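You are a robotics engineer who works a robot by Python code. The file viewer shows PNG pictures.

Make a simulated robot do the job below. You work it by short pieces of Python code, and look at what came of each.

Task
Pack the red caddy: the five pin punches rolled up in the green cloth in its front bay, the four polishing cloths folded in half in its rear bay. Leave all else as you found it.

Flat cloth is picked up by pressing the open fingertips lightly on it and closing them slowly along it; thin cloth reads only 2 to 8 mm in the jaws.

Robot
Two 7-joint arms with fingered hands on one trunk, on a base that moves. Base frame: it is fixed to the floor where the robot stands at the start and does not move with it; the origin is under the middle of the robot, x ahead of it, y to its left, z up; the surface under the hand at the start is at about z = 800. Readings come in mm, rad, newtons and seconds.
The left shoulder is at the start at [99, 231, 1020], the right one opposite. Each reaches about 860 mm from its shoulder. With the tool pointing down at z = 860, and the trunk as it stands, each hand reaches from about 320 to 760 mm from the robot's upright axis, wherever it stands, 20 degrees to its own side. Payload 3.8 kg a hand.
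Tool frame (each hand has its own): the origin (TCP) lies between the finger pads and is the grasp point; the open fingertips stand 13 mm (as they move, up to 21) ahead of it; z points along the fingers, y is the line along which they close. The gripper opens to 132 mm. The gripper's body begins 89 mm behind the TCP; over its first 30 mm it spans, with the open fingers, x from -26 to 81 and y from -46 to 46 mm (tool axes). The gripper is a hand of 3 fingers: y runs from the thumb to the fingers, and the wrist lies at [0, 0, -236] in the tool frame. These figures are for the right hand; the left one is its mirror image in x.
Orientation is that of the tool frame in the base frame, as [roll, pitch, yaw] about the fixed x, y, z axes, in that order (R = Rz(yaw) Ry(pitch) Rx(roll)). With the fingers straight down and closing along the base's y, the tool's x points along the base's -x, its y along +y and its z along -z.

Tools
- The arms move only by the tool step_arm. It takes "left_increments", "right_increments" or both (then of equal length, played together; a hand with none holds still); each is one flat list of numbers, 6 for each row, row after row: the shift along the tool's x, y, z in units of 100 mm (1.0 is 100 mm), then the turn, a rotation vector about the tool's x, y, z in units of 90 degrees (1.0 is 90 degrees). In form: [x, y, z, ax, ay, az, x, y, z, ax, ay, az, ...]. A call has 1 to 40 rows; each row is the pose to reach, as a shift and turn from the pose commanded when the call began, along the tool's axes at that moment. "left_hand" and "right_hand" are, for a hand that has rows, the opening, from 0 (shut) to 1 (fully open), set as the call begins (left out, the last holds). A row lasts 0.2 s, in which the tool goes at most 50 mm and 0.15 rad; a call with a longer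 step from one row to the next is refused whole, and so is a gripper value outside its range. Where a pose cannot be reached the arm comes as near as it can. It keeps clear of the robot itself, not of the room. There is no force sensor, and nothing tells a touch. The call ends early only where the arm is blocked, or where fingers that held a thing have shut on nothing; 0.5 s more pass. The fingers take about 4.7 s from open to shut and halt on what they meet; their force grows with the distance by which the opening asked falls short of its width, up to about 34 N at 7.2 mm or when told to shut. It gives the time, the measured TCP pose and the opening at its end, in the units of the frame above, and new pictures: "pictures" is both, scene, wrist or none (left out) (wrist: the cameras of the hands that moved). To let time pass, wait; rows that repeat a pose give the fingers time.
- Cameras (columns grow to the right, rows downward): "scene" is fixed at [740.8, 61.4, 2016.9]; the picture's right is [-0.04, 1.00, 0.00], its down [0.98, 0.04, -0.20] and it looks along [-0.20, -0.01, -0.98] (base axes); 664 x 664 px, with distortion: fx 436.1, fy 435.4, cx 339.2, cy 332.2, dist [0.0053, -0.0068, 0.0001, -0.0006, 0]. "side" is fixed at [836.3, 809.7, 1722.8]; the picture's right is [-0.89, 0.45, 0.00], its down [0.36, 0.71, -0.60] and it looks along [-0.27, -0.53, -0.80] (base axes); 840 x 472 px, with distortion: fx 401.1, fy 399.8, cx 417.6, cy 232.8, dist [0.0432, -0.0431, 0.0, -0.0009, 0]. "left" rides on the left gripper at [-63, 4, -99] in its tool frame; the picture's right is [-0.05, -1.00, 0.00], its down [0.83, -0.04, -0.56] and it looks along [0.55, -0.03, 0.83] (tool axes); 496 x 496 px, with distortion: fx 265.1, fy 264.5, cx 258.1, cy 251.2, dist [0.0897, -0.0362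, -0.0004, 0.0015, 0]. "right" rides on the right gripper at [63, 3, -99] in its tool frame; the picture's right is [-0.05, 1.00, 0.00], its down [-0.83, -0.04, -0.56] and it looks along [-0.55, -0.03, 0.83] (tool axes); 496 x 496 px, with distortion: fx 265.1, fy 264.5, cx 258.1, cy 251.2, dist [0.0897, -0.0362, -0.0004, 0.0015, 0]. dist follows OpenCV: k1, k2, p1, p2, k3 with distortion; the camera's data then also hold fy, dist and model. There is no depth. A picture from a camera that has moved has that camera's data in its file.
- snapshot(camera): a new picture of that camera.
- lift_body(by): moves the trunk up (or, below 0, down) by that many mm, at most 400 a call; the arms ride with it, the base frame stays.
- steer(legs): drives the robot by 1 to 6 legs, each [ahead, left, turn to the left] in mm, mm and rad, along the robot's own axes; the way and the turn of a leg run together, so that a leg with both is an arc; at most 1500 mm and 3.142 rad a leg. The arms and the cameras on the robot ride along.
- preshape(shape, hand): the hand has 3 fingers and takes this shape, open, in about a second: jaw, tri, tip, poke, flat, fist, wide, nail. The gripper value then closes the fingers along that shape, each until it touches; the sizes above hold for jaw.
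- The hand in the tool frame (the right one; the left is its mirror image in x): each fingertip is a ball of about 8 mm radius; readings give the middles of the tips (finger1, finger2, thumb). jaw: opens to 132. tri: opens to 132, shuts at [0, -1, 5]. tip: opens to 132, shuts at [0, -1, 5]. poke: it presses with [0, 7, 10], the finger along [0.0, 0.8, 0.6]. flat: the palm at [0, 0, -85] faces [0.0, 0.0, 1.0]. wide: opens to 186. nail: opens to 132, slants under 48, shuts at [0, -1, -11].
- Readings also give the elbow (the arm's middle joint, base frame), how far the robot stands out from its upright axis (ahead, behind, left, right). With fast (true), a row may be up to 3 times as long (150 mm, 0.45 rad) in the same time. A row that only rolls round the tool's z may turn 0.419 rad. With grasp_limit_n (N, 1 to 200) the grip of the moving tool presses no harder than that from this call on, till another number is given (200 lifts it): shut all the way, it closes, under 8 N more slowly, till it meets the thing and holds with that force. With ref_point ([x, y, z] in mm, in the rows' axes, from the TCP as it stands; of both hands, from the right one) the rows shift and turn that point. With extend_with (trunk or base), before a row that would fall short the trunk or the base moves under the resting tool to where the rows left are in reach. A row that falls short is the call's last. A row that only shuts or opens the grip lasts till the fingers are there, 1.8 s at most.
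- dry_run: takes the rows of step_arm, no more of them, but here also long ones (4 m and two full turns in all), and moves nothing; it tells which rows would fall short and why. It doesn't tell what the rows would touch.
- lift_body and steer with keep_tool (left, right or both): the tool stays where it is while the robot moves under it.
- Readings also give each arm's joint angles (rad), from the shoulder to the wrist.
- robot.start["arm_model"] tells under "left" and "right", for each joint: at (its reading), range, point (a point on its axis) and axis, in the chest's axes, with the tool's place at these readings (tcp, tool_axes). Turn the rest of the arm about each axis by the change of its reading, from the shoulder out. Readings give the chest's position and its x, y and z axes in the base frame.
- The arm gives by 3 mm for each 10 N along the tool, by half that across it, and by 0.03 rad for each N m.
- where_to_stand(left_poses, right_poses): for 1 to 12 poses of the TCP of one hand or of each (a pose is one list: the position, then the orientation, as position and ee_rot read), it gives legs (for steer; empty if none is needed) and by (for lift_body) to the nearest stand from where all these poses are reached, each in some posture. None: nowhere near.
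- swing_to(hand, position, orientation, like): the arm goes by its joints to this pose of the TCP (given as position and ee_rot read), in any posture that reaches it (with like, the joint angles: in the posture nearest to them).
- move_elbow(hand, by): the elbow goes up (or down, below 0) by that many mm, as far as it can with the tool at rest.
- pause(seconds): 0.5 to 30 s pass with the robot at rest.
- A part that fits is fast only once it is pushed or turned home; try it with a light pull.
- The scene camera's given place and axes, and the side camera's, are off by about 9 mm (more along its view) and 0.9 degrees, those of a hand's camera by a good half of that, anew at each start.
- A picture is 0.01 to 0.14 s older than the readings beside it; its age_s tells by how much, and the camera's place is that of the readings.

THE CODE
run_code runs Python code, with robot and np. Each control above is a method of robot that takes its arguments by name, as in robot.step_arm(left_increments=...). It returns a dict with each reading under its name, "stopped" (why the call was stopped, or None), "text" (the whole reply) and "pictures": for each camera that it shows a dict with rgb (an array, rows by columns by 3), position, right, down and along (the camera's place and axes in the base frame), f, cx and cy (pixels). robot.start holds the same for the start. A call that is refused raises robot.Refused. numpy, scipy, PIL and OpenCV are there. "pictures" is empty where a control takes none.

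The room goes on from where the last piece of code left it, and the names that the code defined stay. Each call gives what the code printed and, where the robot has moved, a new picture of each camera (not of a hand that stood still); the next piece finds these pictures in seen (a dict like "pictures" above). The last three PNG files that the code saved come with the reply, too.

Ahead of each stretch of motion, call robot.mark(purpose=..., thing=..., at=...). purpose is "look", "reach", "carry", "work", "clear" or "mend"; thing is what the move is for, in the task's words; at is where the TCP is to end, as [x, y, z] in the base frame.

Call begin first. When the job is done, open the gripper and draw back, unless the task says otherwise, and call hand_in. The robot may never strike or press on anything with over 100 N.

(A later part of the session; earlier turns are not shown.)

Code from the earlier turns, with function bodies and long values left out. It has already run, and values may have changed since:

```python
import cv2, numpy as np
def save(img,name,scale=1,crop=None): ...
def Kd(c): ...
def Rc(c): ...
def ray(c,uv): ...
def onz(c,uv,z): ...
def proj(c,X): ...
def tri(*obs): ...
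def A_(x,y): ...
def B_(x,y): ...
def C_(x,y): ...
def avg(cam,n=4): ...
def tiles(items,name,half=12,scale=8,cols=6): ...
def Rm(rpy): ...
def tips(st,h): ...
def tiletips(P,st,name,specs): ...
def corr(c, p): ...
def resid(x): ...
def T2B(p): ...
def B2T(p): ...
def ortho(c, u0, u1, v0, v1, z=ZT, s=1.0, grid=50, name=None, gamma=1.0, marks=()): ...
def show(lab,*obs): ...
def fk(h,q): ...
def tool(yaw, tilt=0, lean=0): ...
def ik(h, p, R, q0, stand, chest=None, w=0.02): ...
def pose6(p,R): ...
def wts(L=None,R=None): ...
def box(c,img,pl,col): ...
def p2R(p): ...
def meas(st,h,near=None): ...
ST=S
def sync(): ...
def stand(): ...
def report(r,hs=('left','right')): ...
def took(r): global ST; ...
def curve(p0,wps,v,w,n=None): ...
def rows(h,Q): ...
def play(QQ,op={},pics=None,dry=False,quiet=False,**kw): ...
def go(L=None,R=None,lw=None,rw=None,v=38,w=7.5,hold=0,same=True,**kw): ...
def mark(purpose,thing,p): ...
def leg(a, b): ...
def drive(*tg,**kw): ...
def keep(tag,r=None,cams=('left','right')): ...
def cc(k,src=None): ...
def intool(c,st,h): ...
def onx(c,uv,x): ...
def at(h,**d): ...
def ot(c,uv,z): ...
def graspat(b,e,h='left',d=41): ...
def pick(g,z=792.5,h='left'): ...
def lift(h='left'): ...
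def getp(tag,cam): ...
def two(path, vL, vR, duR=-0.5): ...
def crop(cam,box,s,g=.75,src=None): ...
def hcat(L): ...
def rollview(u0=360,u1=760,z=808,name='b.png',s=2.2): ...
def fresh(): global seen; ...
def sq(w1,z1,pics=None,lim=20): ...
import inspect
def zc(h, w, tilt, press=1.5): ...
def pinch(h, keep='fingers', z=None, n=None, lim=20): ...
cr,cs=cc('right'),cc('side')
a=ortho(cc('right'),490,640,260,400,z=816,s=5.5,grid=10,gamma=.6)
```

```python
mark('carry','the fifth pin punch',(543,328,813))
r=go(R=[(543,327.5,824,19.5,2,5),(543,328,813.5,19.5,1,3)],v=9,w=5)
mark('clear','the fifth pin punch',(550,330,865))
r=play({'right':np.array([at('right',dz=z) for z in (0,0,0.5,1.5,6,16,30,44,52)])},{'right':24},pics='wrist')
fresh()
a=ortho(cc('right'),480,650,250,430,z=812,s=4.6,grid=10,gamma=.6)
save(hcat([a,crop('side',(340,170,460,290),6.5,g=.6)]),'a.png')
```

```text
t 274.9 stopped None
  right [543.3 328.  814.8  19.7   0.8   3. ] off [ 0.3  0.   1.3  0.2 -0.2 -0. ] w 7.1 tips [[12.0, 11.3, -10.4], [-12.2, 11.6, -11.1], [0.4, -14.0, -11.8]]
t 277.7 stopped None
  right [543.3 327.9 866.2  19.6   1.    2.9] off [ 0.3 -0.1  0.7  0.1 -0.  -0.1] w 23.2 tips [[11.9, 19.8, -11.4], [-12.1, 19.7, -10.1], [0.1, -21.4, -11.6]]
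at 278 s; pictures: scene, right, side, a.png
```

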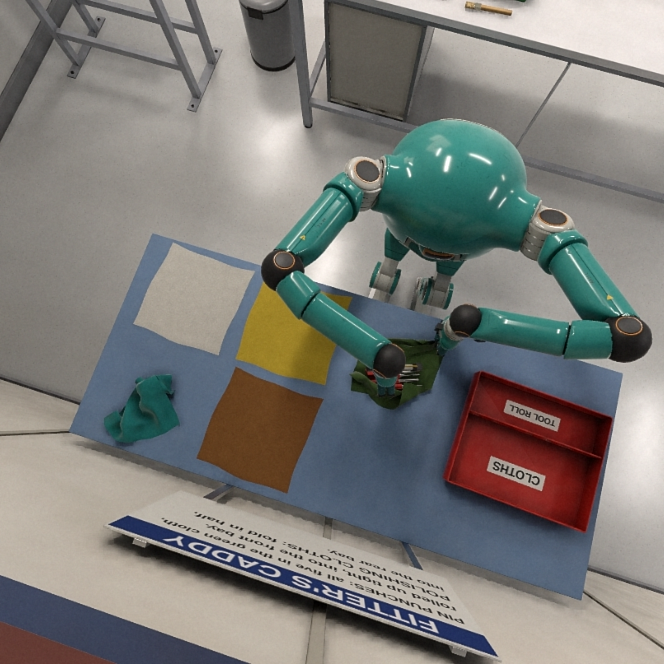

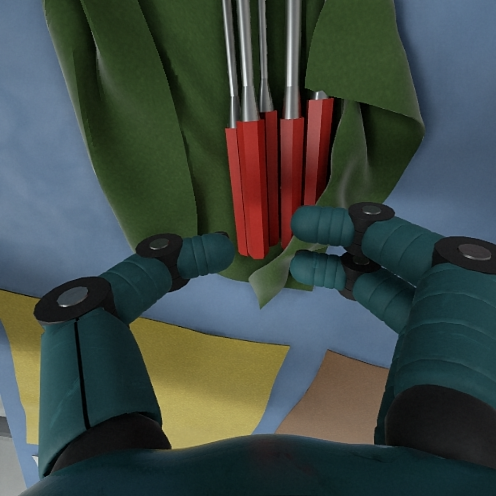

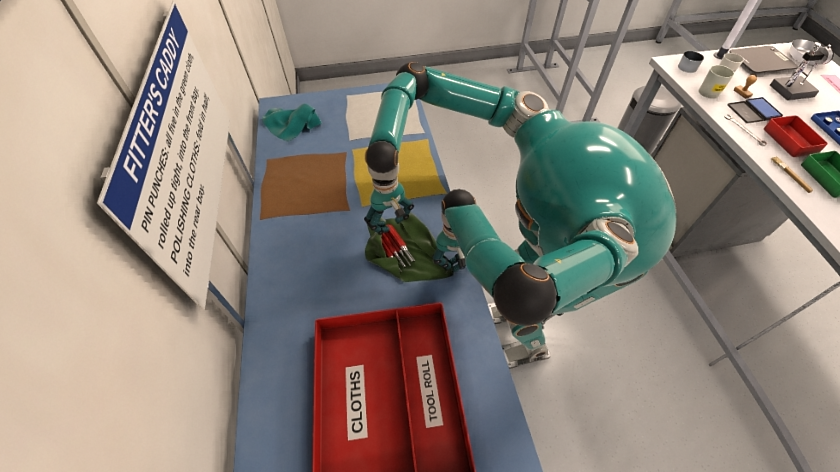

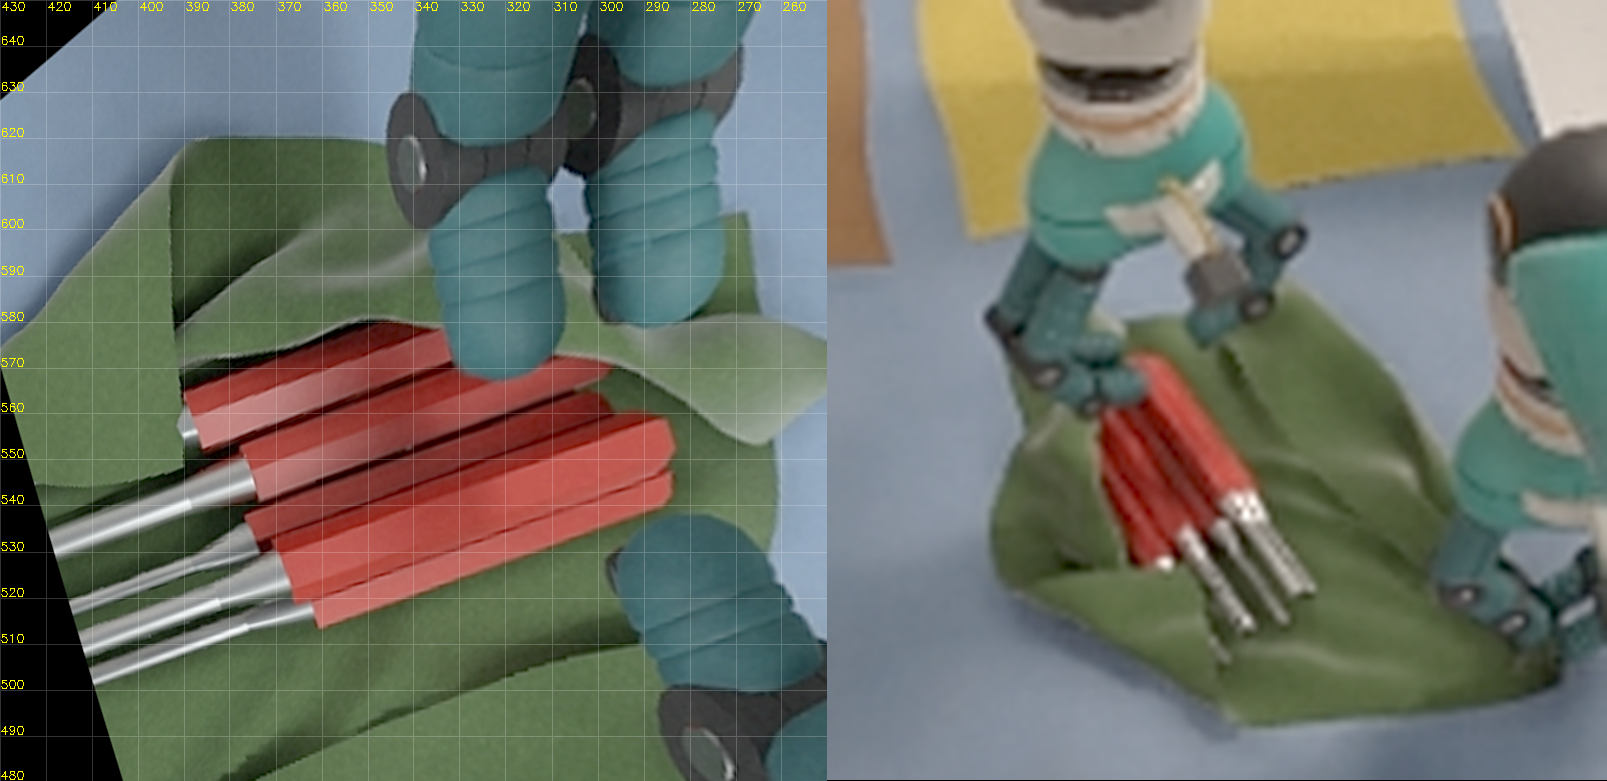

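```python
mark('reach','the green cloth\'s flap',(601,360,845))
r=robot.preshape(shape='jaw',hand='right'); took(r)
r=go(R=[(565,335,885,45,0,0),(595,355,880,88),(601,360,850,95)],rw=36,v=7,w=5,pics='wrist')
fresh()
a=ortho(cc('right'),500,660,260,450,z=805,s=4.6,grid=10,gamma=.6,marks=[(603.3,334),(610.7,387),(586.8,385)])
save(hcat([a,crop('right',(80,130,420,440),2.37,g=.6)]),'a.png')
```

```text
t 283.4 stopped None
  right [601.3 359.9 850.3  95.1  -0.1   0. ] off [ 0.3 -0.1  0.3  0.1 -0.1  0. ] w 35.6 tips [[11.5, 24.4, 5.0], [-11.6, 25.9, 4.6], [-0.5, -27.1, 4.4]]
at 283 s; pictures: scene, right, side, a.png
```

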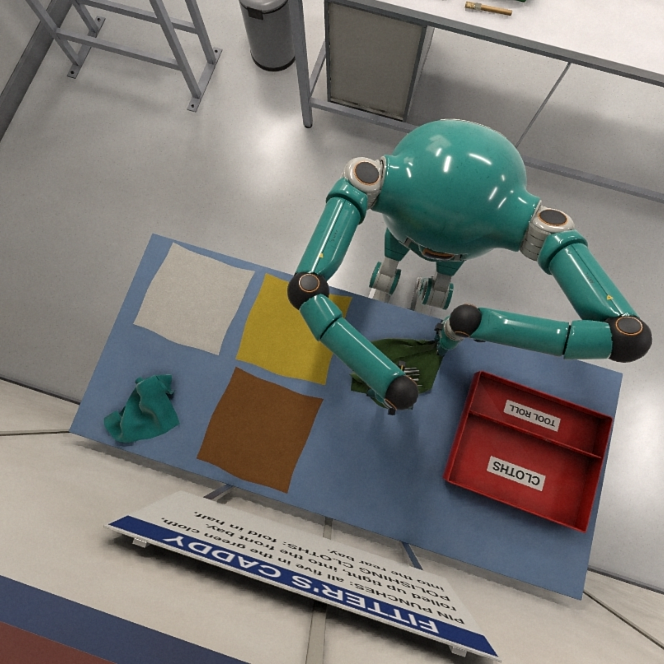

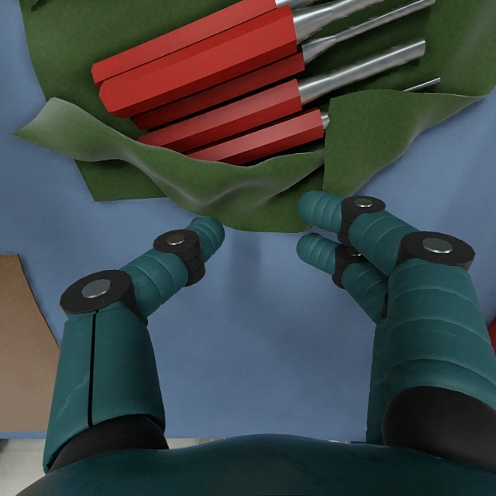

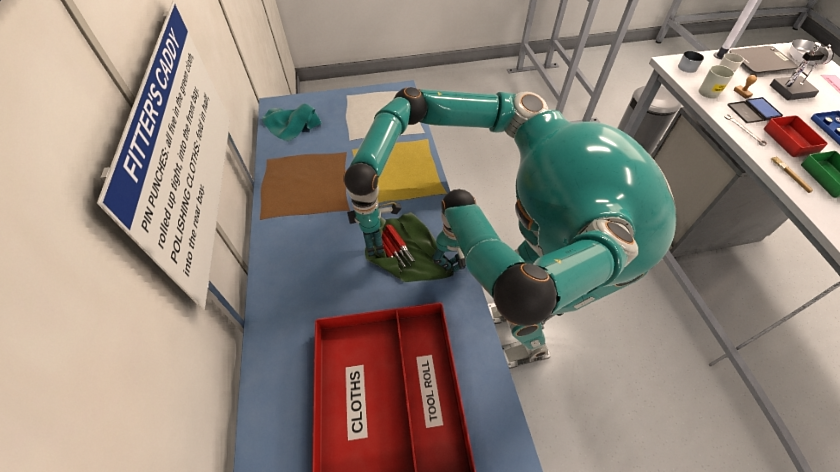

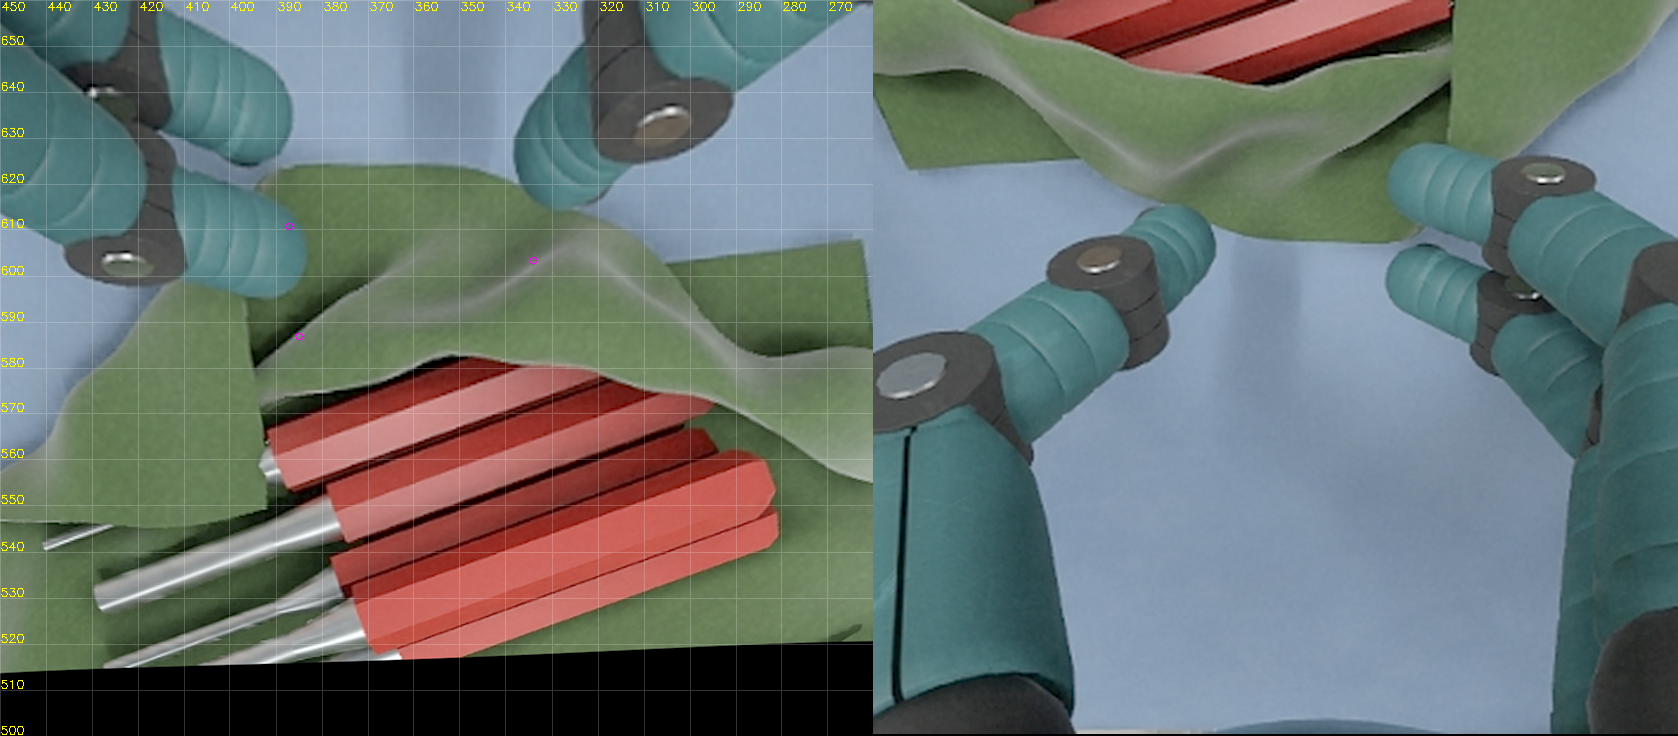

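```python
mark('reach','the green cloth\'s flap',(604,360,813))
r=go(R=[(604,360,828,95),(604,360,813,95)],v=14)
dz=meas(r,'right',95)[2]-813
if 0.5<dz<5:
    r=play({'right':pinch('right',keep=None,z=812.8)},{'right':0},grasp_limit_n=25)
    mark('work','the green cloth\'s flap',(572,349,868))
    r=go(R=[(596,357,838,98),(574,350,868,105)],v=12,w=5,pics='wrist')
fresh()
save(hcat([crop('right',(40,20,460,400),2,g=.6),crop('side',(340,170,460,290),6.3,g=.6)]),'a.png')
```

```text
t 284.8 stopped None
  right [604.1 360.2 815.1  95.   -0.1  -0.1] off [ 0.1  0.2  2.1  0.  -0.1 -0.1] w 35.6 tips [[11.5, 24.4, 5.0], [-11.6, 25.9, 4.6], [-0.5, -27.1, 4.4]]
t 289.0 stopped None
  right [604.  360.9 815.   95.1  -0.2   0.1] off [ 0.   0.9  2.2  0.1 -0.2  0.1] w 0.0 tips [[12.5, 4.7, 4.6], [-12.1, 5.5, 5.3], [0.0, -5.4, 4.4]]
t 290.9 stopped None
  right [574.3 349.7 868.4 104.9  -0.1   0.2] off [ 0.3 -0.3  0.4 -0.1 -0.1  0.2] w 0.0 tips [[12.5, 4.7, 4.6], [-12.1, 5.5, 5.3], [0.0, -5.4, 4.4]]
at 291 s; pictures: scene, right, side, a.png
```

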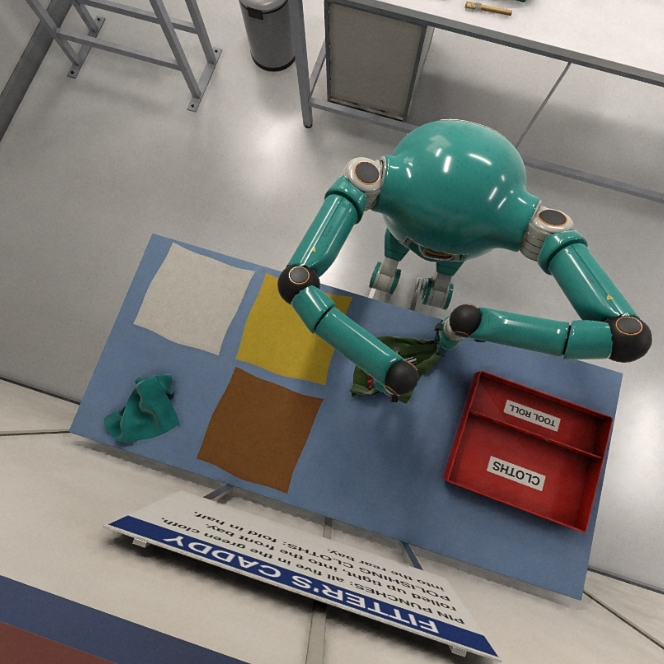

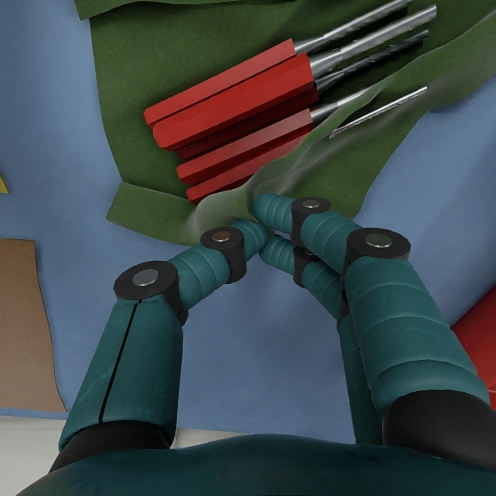

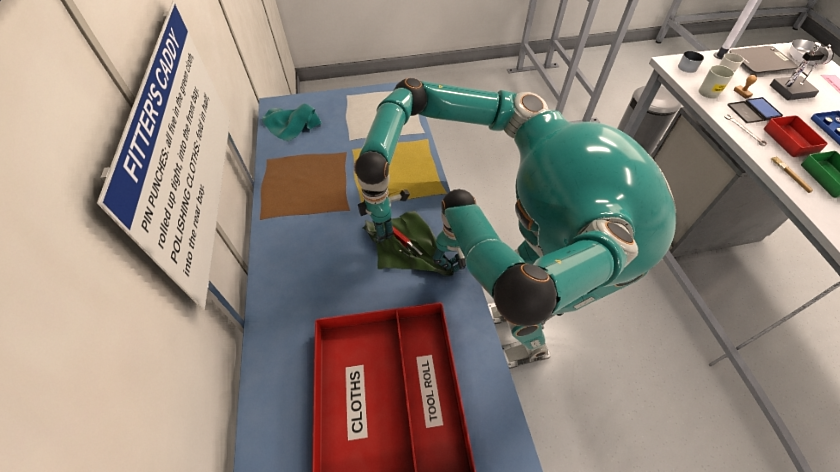

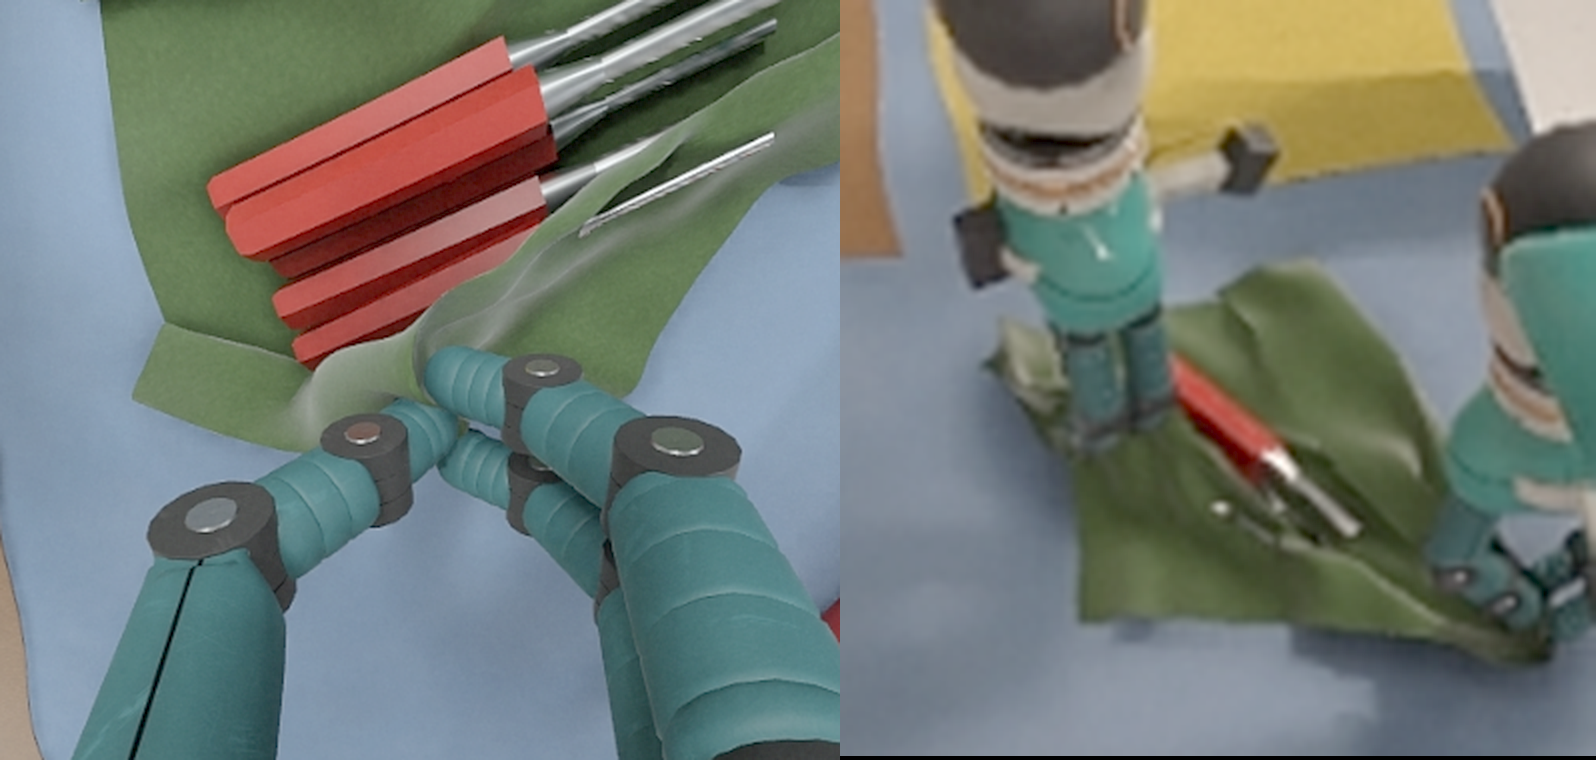

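```python
a=ortho(cc('right'),440,660,230,480,z=808,s=3.2,grid=20,gamma=.6)
b=ortho(cc('side'),380,660,230,490,z=806,s=2.6,grid=20,gamma=.6)
save(hcat([a,b]),'a.png')
save(hcat([crop('left',(240,150,496,470),2.6,g=.6),crop('right',(280,30,496,240),3.6,g=.6)]),'c.png')
print(ST['text'])
```

```text
time: 290.9
left_position: [507.7, 333.3, 826.0]
left_ee_rot: [3.135, 0.0, -1.843]
left_width: 0.0
left_shape: jaw
left_fingertips: [[-12.2, 4.6, 4.9], [12.0, 3.1, 4.5], [0.1, -10.8, 4.0]]
left_joint angles: [2.601, 1.084, -1.81, 2.281, -1.239, 1.183, 1.593]
left_elbow: [564.1, 608.1, 1166.0]
right_position: [647.3, 181.8, 868.4]
right_ee_rot: [3.138, 0.003, 3.128]
right_width: 0.0
right_shape: jaw
right_fingertips: [[12.5, 4.7, 4.6], [-12.1, 5.5, 5.3], [0.0, -5.4, 4.4]]
right_joint angles: [2.281, 0.764, -1.368, 1.454, 1.785, -1.62, -0.634]
right_elbow: [443.9, -38.0, 1082.9]
right joints allow a turn about the tool's z of: [4.189, -2.269]
trunk travel left (down, up): [-302.0, 179.0]
robot x, y, heading: [123.0, 348.7, -0.275]
stands out: [590.0, 290.0, 440.0, 350.0]
chest position: [176.9, 334.9, 1003.3]
chest axes: [[0.8124, -0.2288, -0.5363], [0.2711, 0.9625, 0.0], [0.5162, -0.1454, 0.844]]
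at 291 s; pictures: a.png, c.png
```

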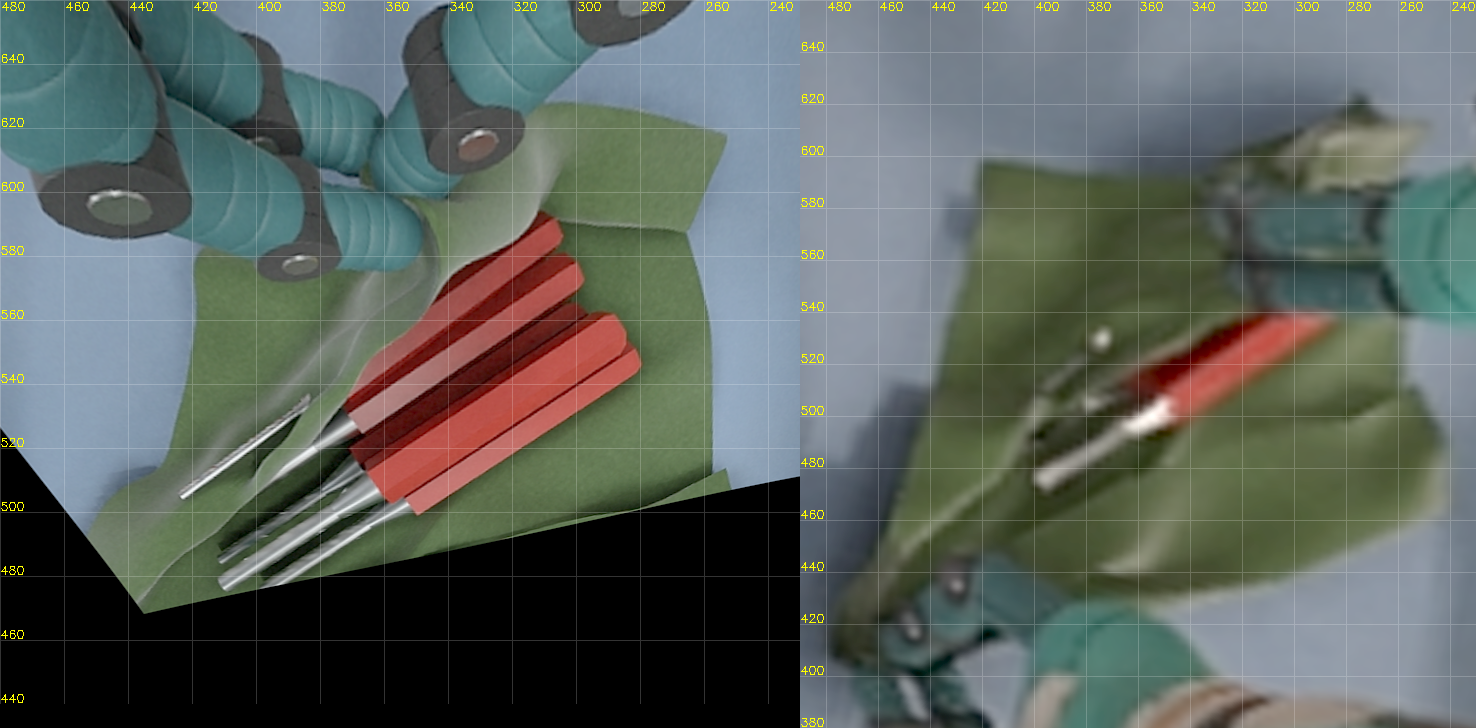

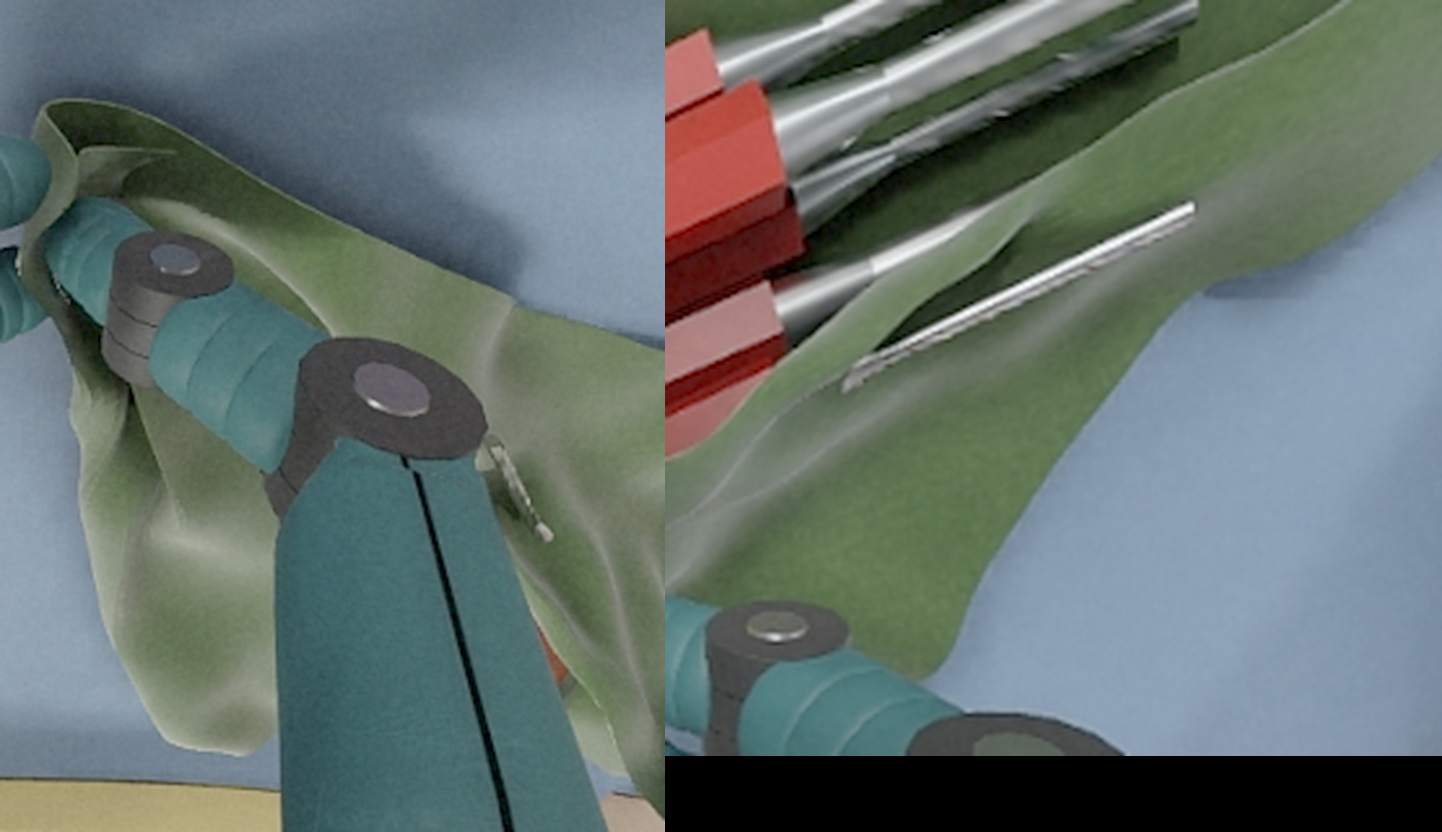

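```python
mark('mend','the green cloth\'s flap',(622,362,824))
r=go(L=[(412,458,826,180),(420,458,822,180)],R=[(600,356,850,100),(622,362,824,100)],v=14,w=5,quiet=True)
mark('reach','the green cloth\'s flap',(610,350,885))
r=go(L=[(420,458,823,180),(420,458,828,180),(425,460,865,180),(500,475,900,180),(585,475,895,180)],
     R=[(622,362,824,100),(622,362,830,100),(622,355,868,108),(620,300,895,150),(615,250,885,182)],lw=36,rw=36,v=24,w=7.5,pics='wrist')
fresh()
a=ortho(cc('scene'),360,700,200,520,z=803,s=2.2,grid=20,gamma=.6); b=ortho(cc('right'),460,700,220,480,z=803,s=3.1,grid=20,gamma=.6)
save(hcat([a,b]),'b.png')
save(ortho(cc('left'),460,700,220,500,z=801,s=3.1,grid=20,gamma=.6),'a.png')
```

```text
t 297.3 stopped None
  left [583.6 474.4 894.3 179.9   0.1   0. ] off [-1.4 -0.6 -0.7 -0.1  0.1  0. ] w 37.2 tips [[-11.7, 25.9, 5.0], [11.6, 26.4, 5.5], [0.5, -27.2, 4.1]]
  right [615.6 249.7 884.9 181.8  -0.    0.2] off [ 0.6 -0.3 -0.1 -0.2 -0.   0.2] w 36.6 tips [[12.1, 25.5, 4.4], [-11.1, 26.9, 5.9], [0.4, -27.6, 4.2]]
at 297 s; pictures: scene, right, left, side, b.png, a.png
```

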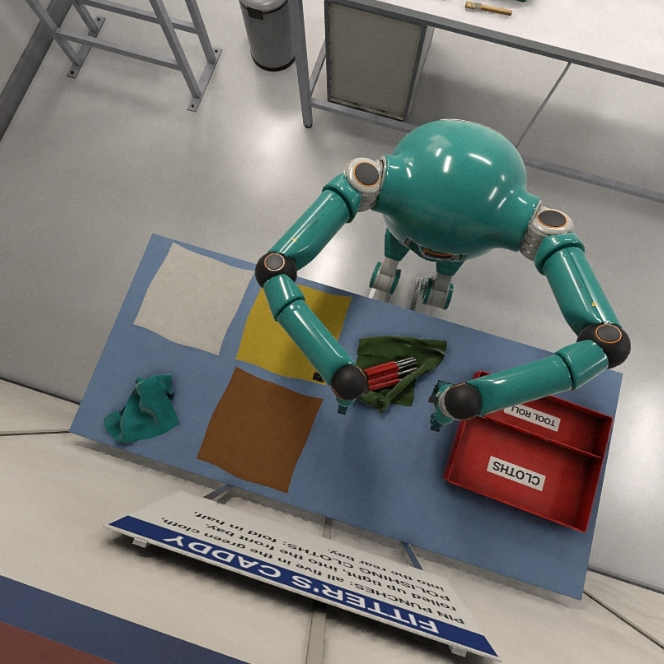

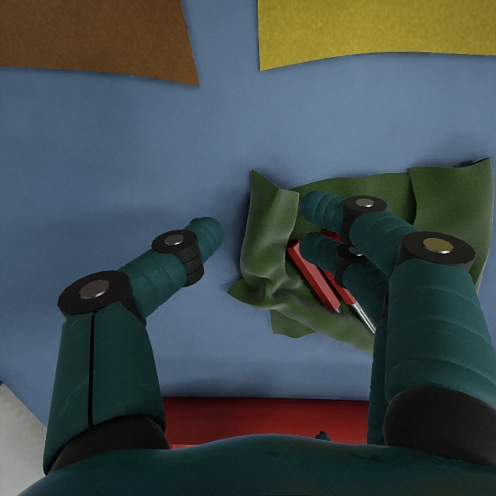

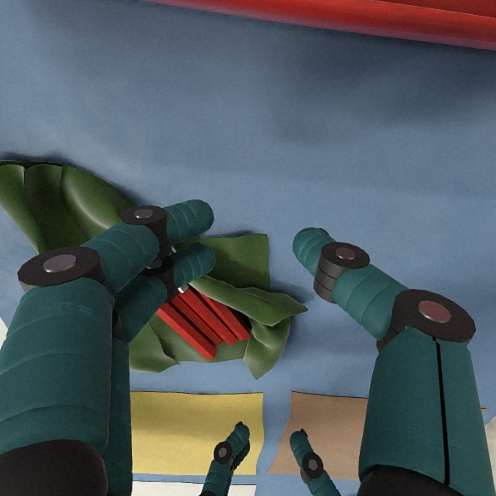

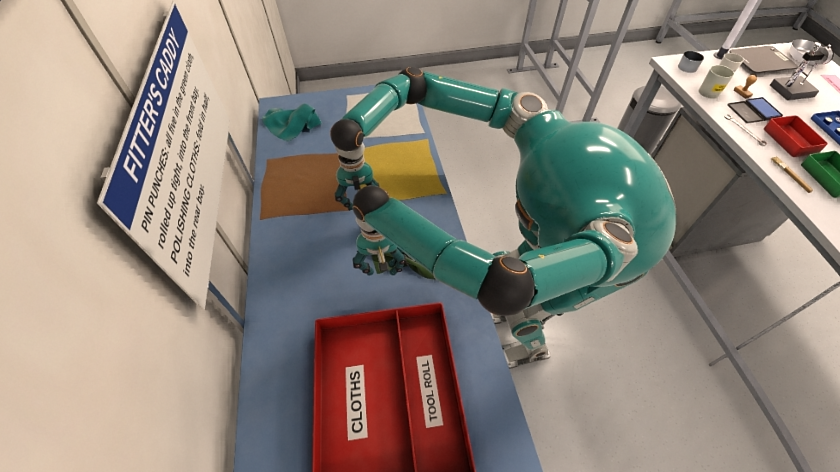

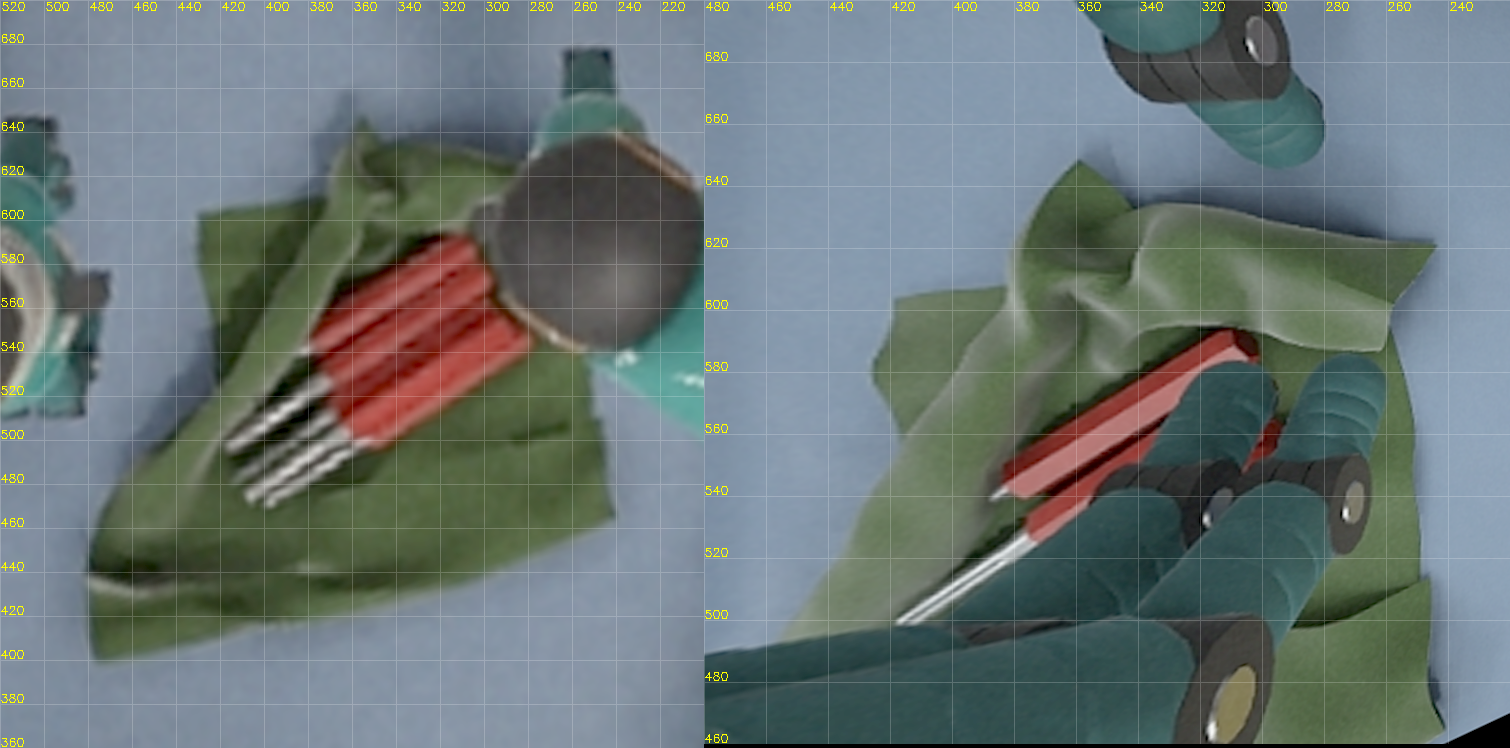

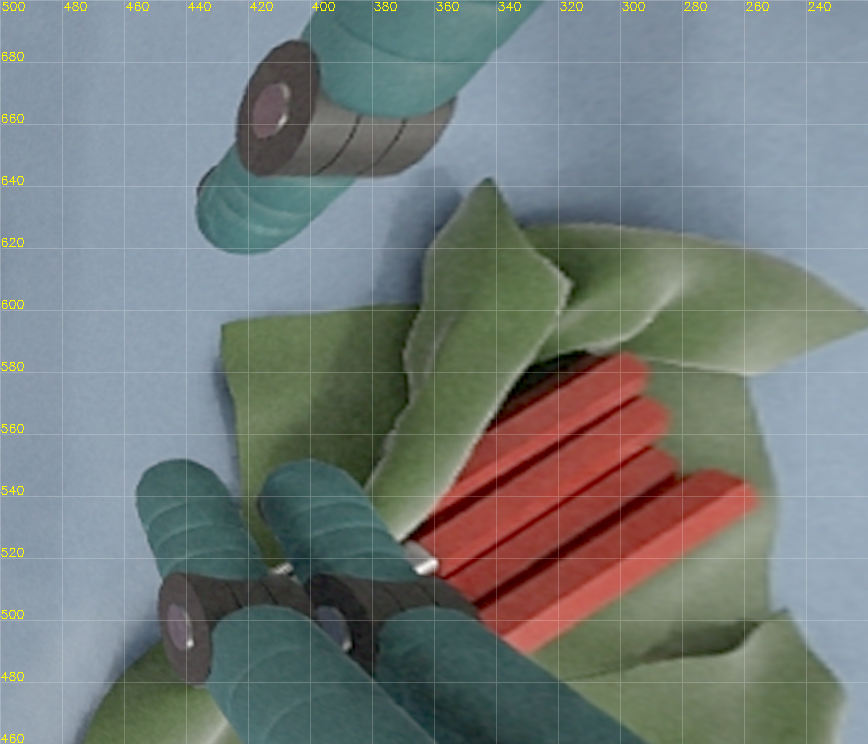

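```python
mark('reach','the green cloth\'s flap',(569,411,812))
zr=zc('right',36,-8,1.8)
r=go(L=[(572,425,860,170),(569,411,832,165),(569,411,811,165)],R=[(632,265,860,180,-5),(638,270,838,180,-8),(638,270,zr,180,-8)],lw=32,v=18,w=6)
dl=meas(r,'left',165)[2]-811; dr=meas(r,'right',180)[2]-zr
if 0<dl<5 and 0<dr<5:
    mark('work','the green cloth\'s flap',(690,250,zr))
    QL=pinch('left',keep=None,z=810.8)
    QR=np.array([(638+52*k,270-20*k,zr,180,-8,0) for k in np.linspace(0,1,len(QL)+1)[1:]])
    r=play({'left':QL,'right':QR},{'left':0},grasp_limit_n=25)
    r=go(L=[(585,430,826,170),(615,462,828,176)],R=[(688,250,840,180,-6),(650,250,858,180,0)],v=14,w=5,pics='wrist')
fresh()
a=ortho(cc('scene'),380,720,200,520,z=803,s=2.2,grid=20,gamma=.6); b=ortho(cc('right'),480,720,220,480,z=803,s=3.1,grid=20,gamma=.6)
save(hcat([a,b]),'b.png')
save(ortho(cc('left'),440,700,220,500,z=801,s=3,grid=20,gamma=.6),'a.png')
```

```text
t 299.6 stopped None
  left [567.4 410.8 812.7 165.2   0.2   0.1] off [-1.6 -0.2  1.7  0.2  0.2  0.1] w 32.2 tips [[-12.0, 23.2, 5.5], [12.6, 23.0, 5.3], [-0.1, -24.2, 4.0]]
  right [637.8 269.8 818.6 180.1  -7.8   0. ] off [-0.2 -0.2  1.6  0.1  0.2  0. ] w 36.6 tips [[12.1, 25.5, 4.4], [-12.1, 27.1, 5.1], [0.4, -27.6, 4.2]]
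t 301.6 stopped None
  left [567.1 410.5 813.6 165.2   0.    0. ] off [-1.9 -0.5  2.8  0.2  0.   0. ] w 0.0 tips [[-11.9, 3.5, 7.5], [11.6, 3.7, 6.2], [-0.2, -9.3, 5.4]]
  right [688.9 250.7 818.5 180.1  -7.8   0.1] off [-1.1  0.7  1.5  0.1  0.2  0.1] w 36.9 tips [[11.2, 26.3, 6.3], [-12.1, 27.1, 5.1], [0.4, -27.6, 4.2]]
t 303.7 stopped None
  left [614.  462.1 827.2 176.    0.1  -0.2] off [-1.   0.1 -0.8  0.   0.1 -0.2] w 0.0 tips [[-11.9, 2.8, 5.7], [12.4, 4.0, 4.8], [0.6, -4.4, 4.4]]
  right [650.4 250.  858.2 179.9  -0.3  -0.1] off [ 0.4  0.   0.2 -0.1 -0.3 -0.1] w 36.3 tips [[11.2, 26.3, 6.3], [-12.1, 26.6, 5.6], [0.4, -27.6, 4.2]]
at 305 s; pictures: scene, right, left, side, b.png, a.png
```

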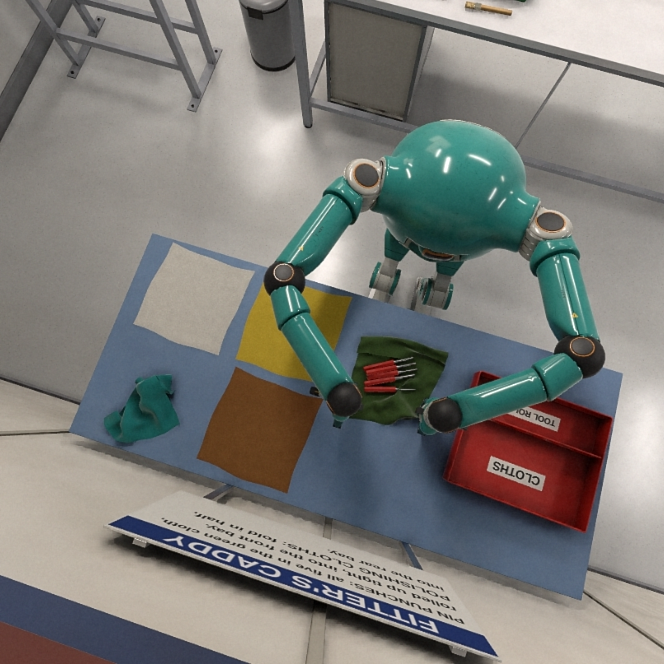

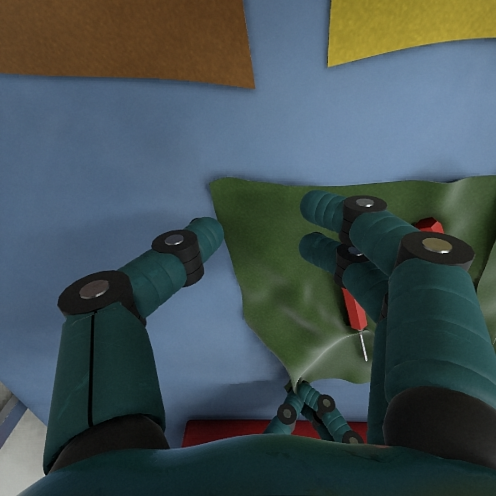

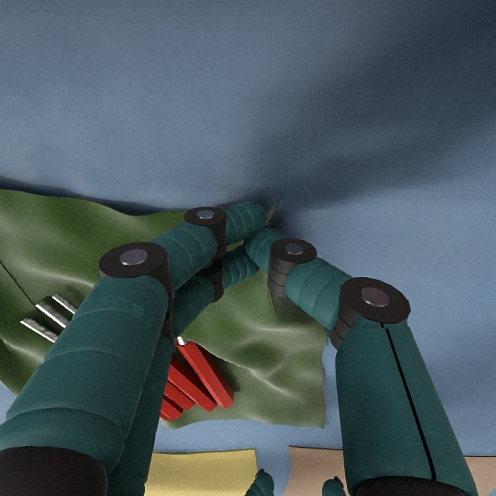

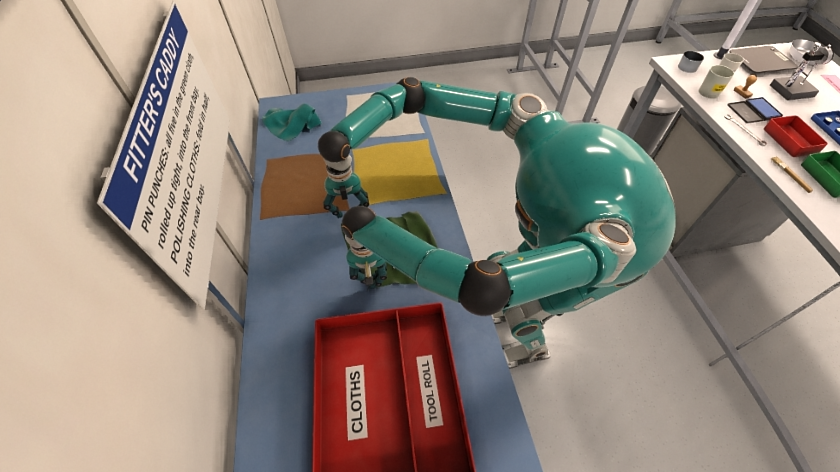

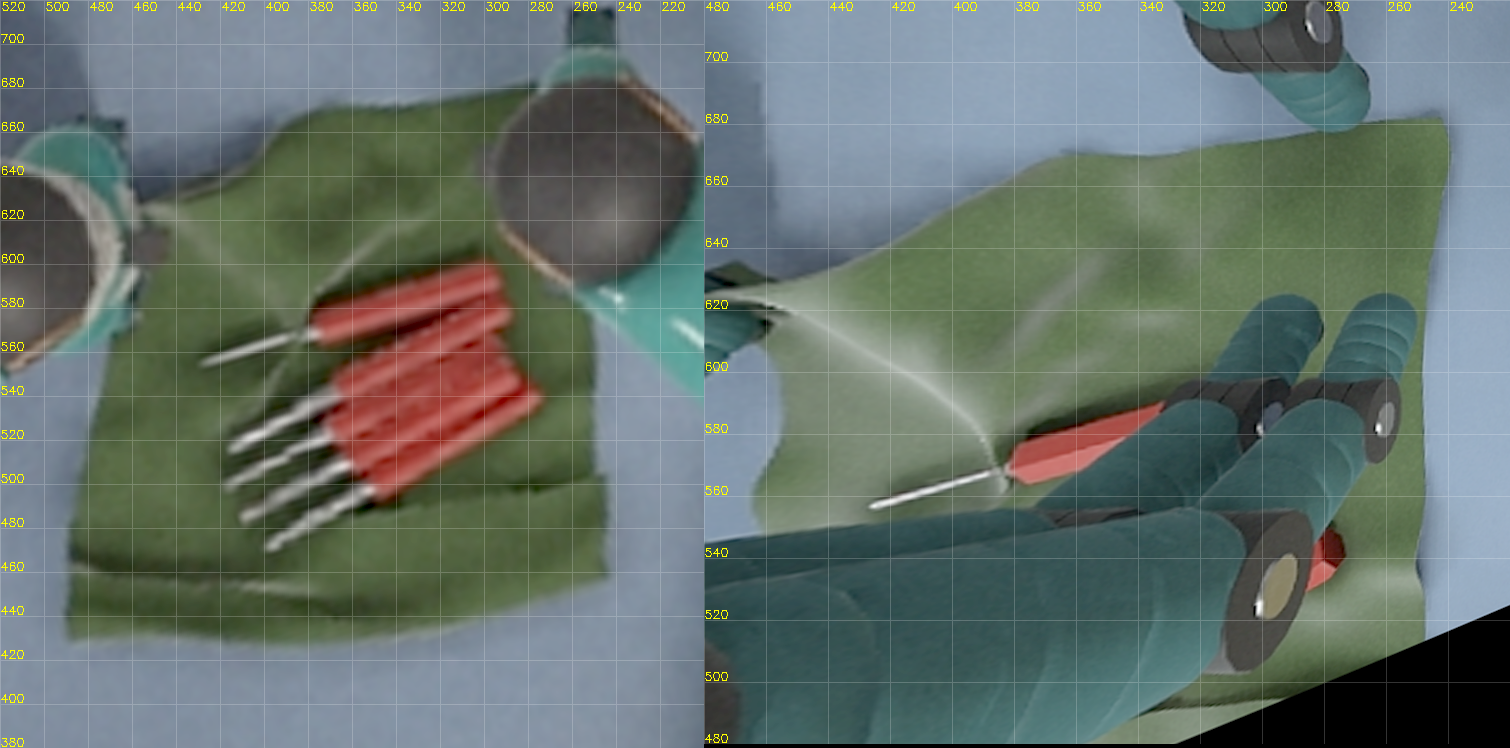

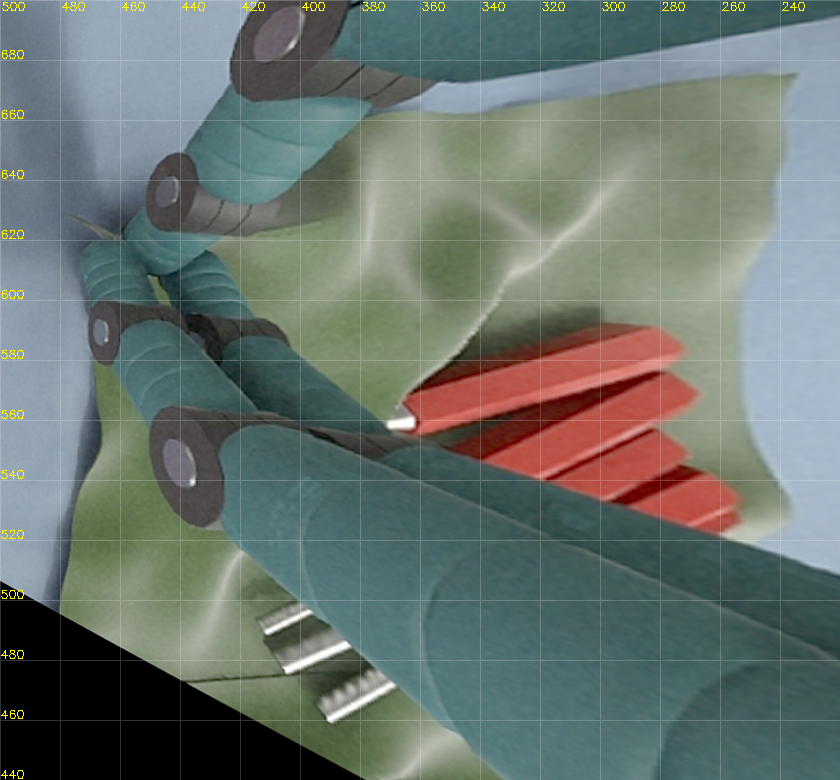

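```python
save(hcat([crop('right',(290,280,400,390),7,g=.55),crop('left',(130,270,260,440),4.53,g=.55)]),'c.png')
save(ortho(cc('scene'),450,630,230,450,z=806,s=5,grid=10,gamma=.6),'a.png')
```

```text
at 305 s; pictures: c.png, a.png
```

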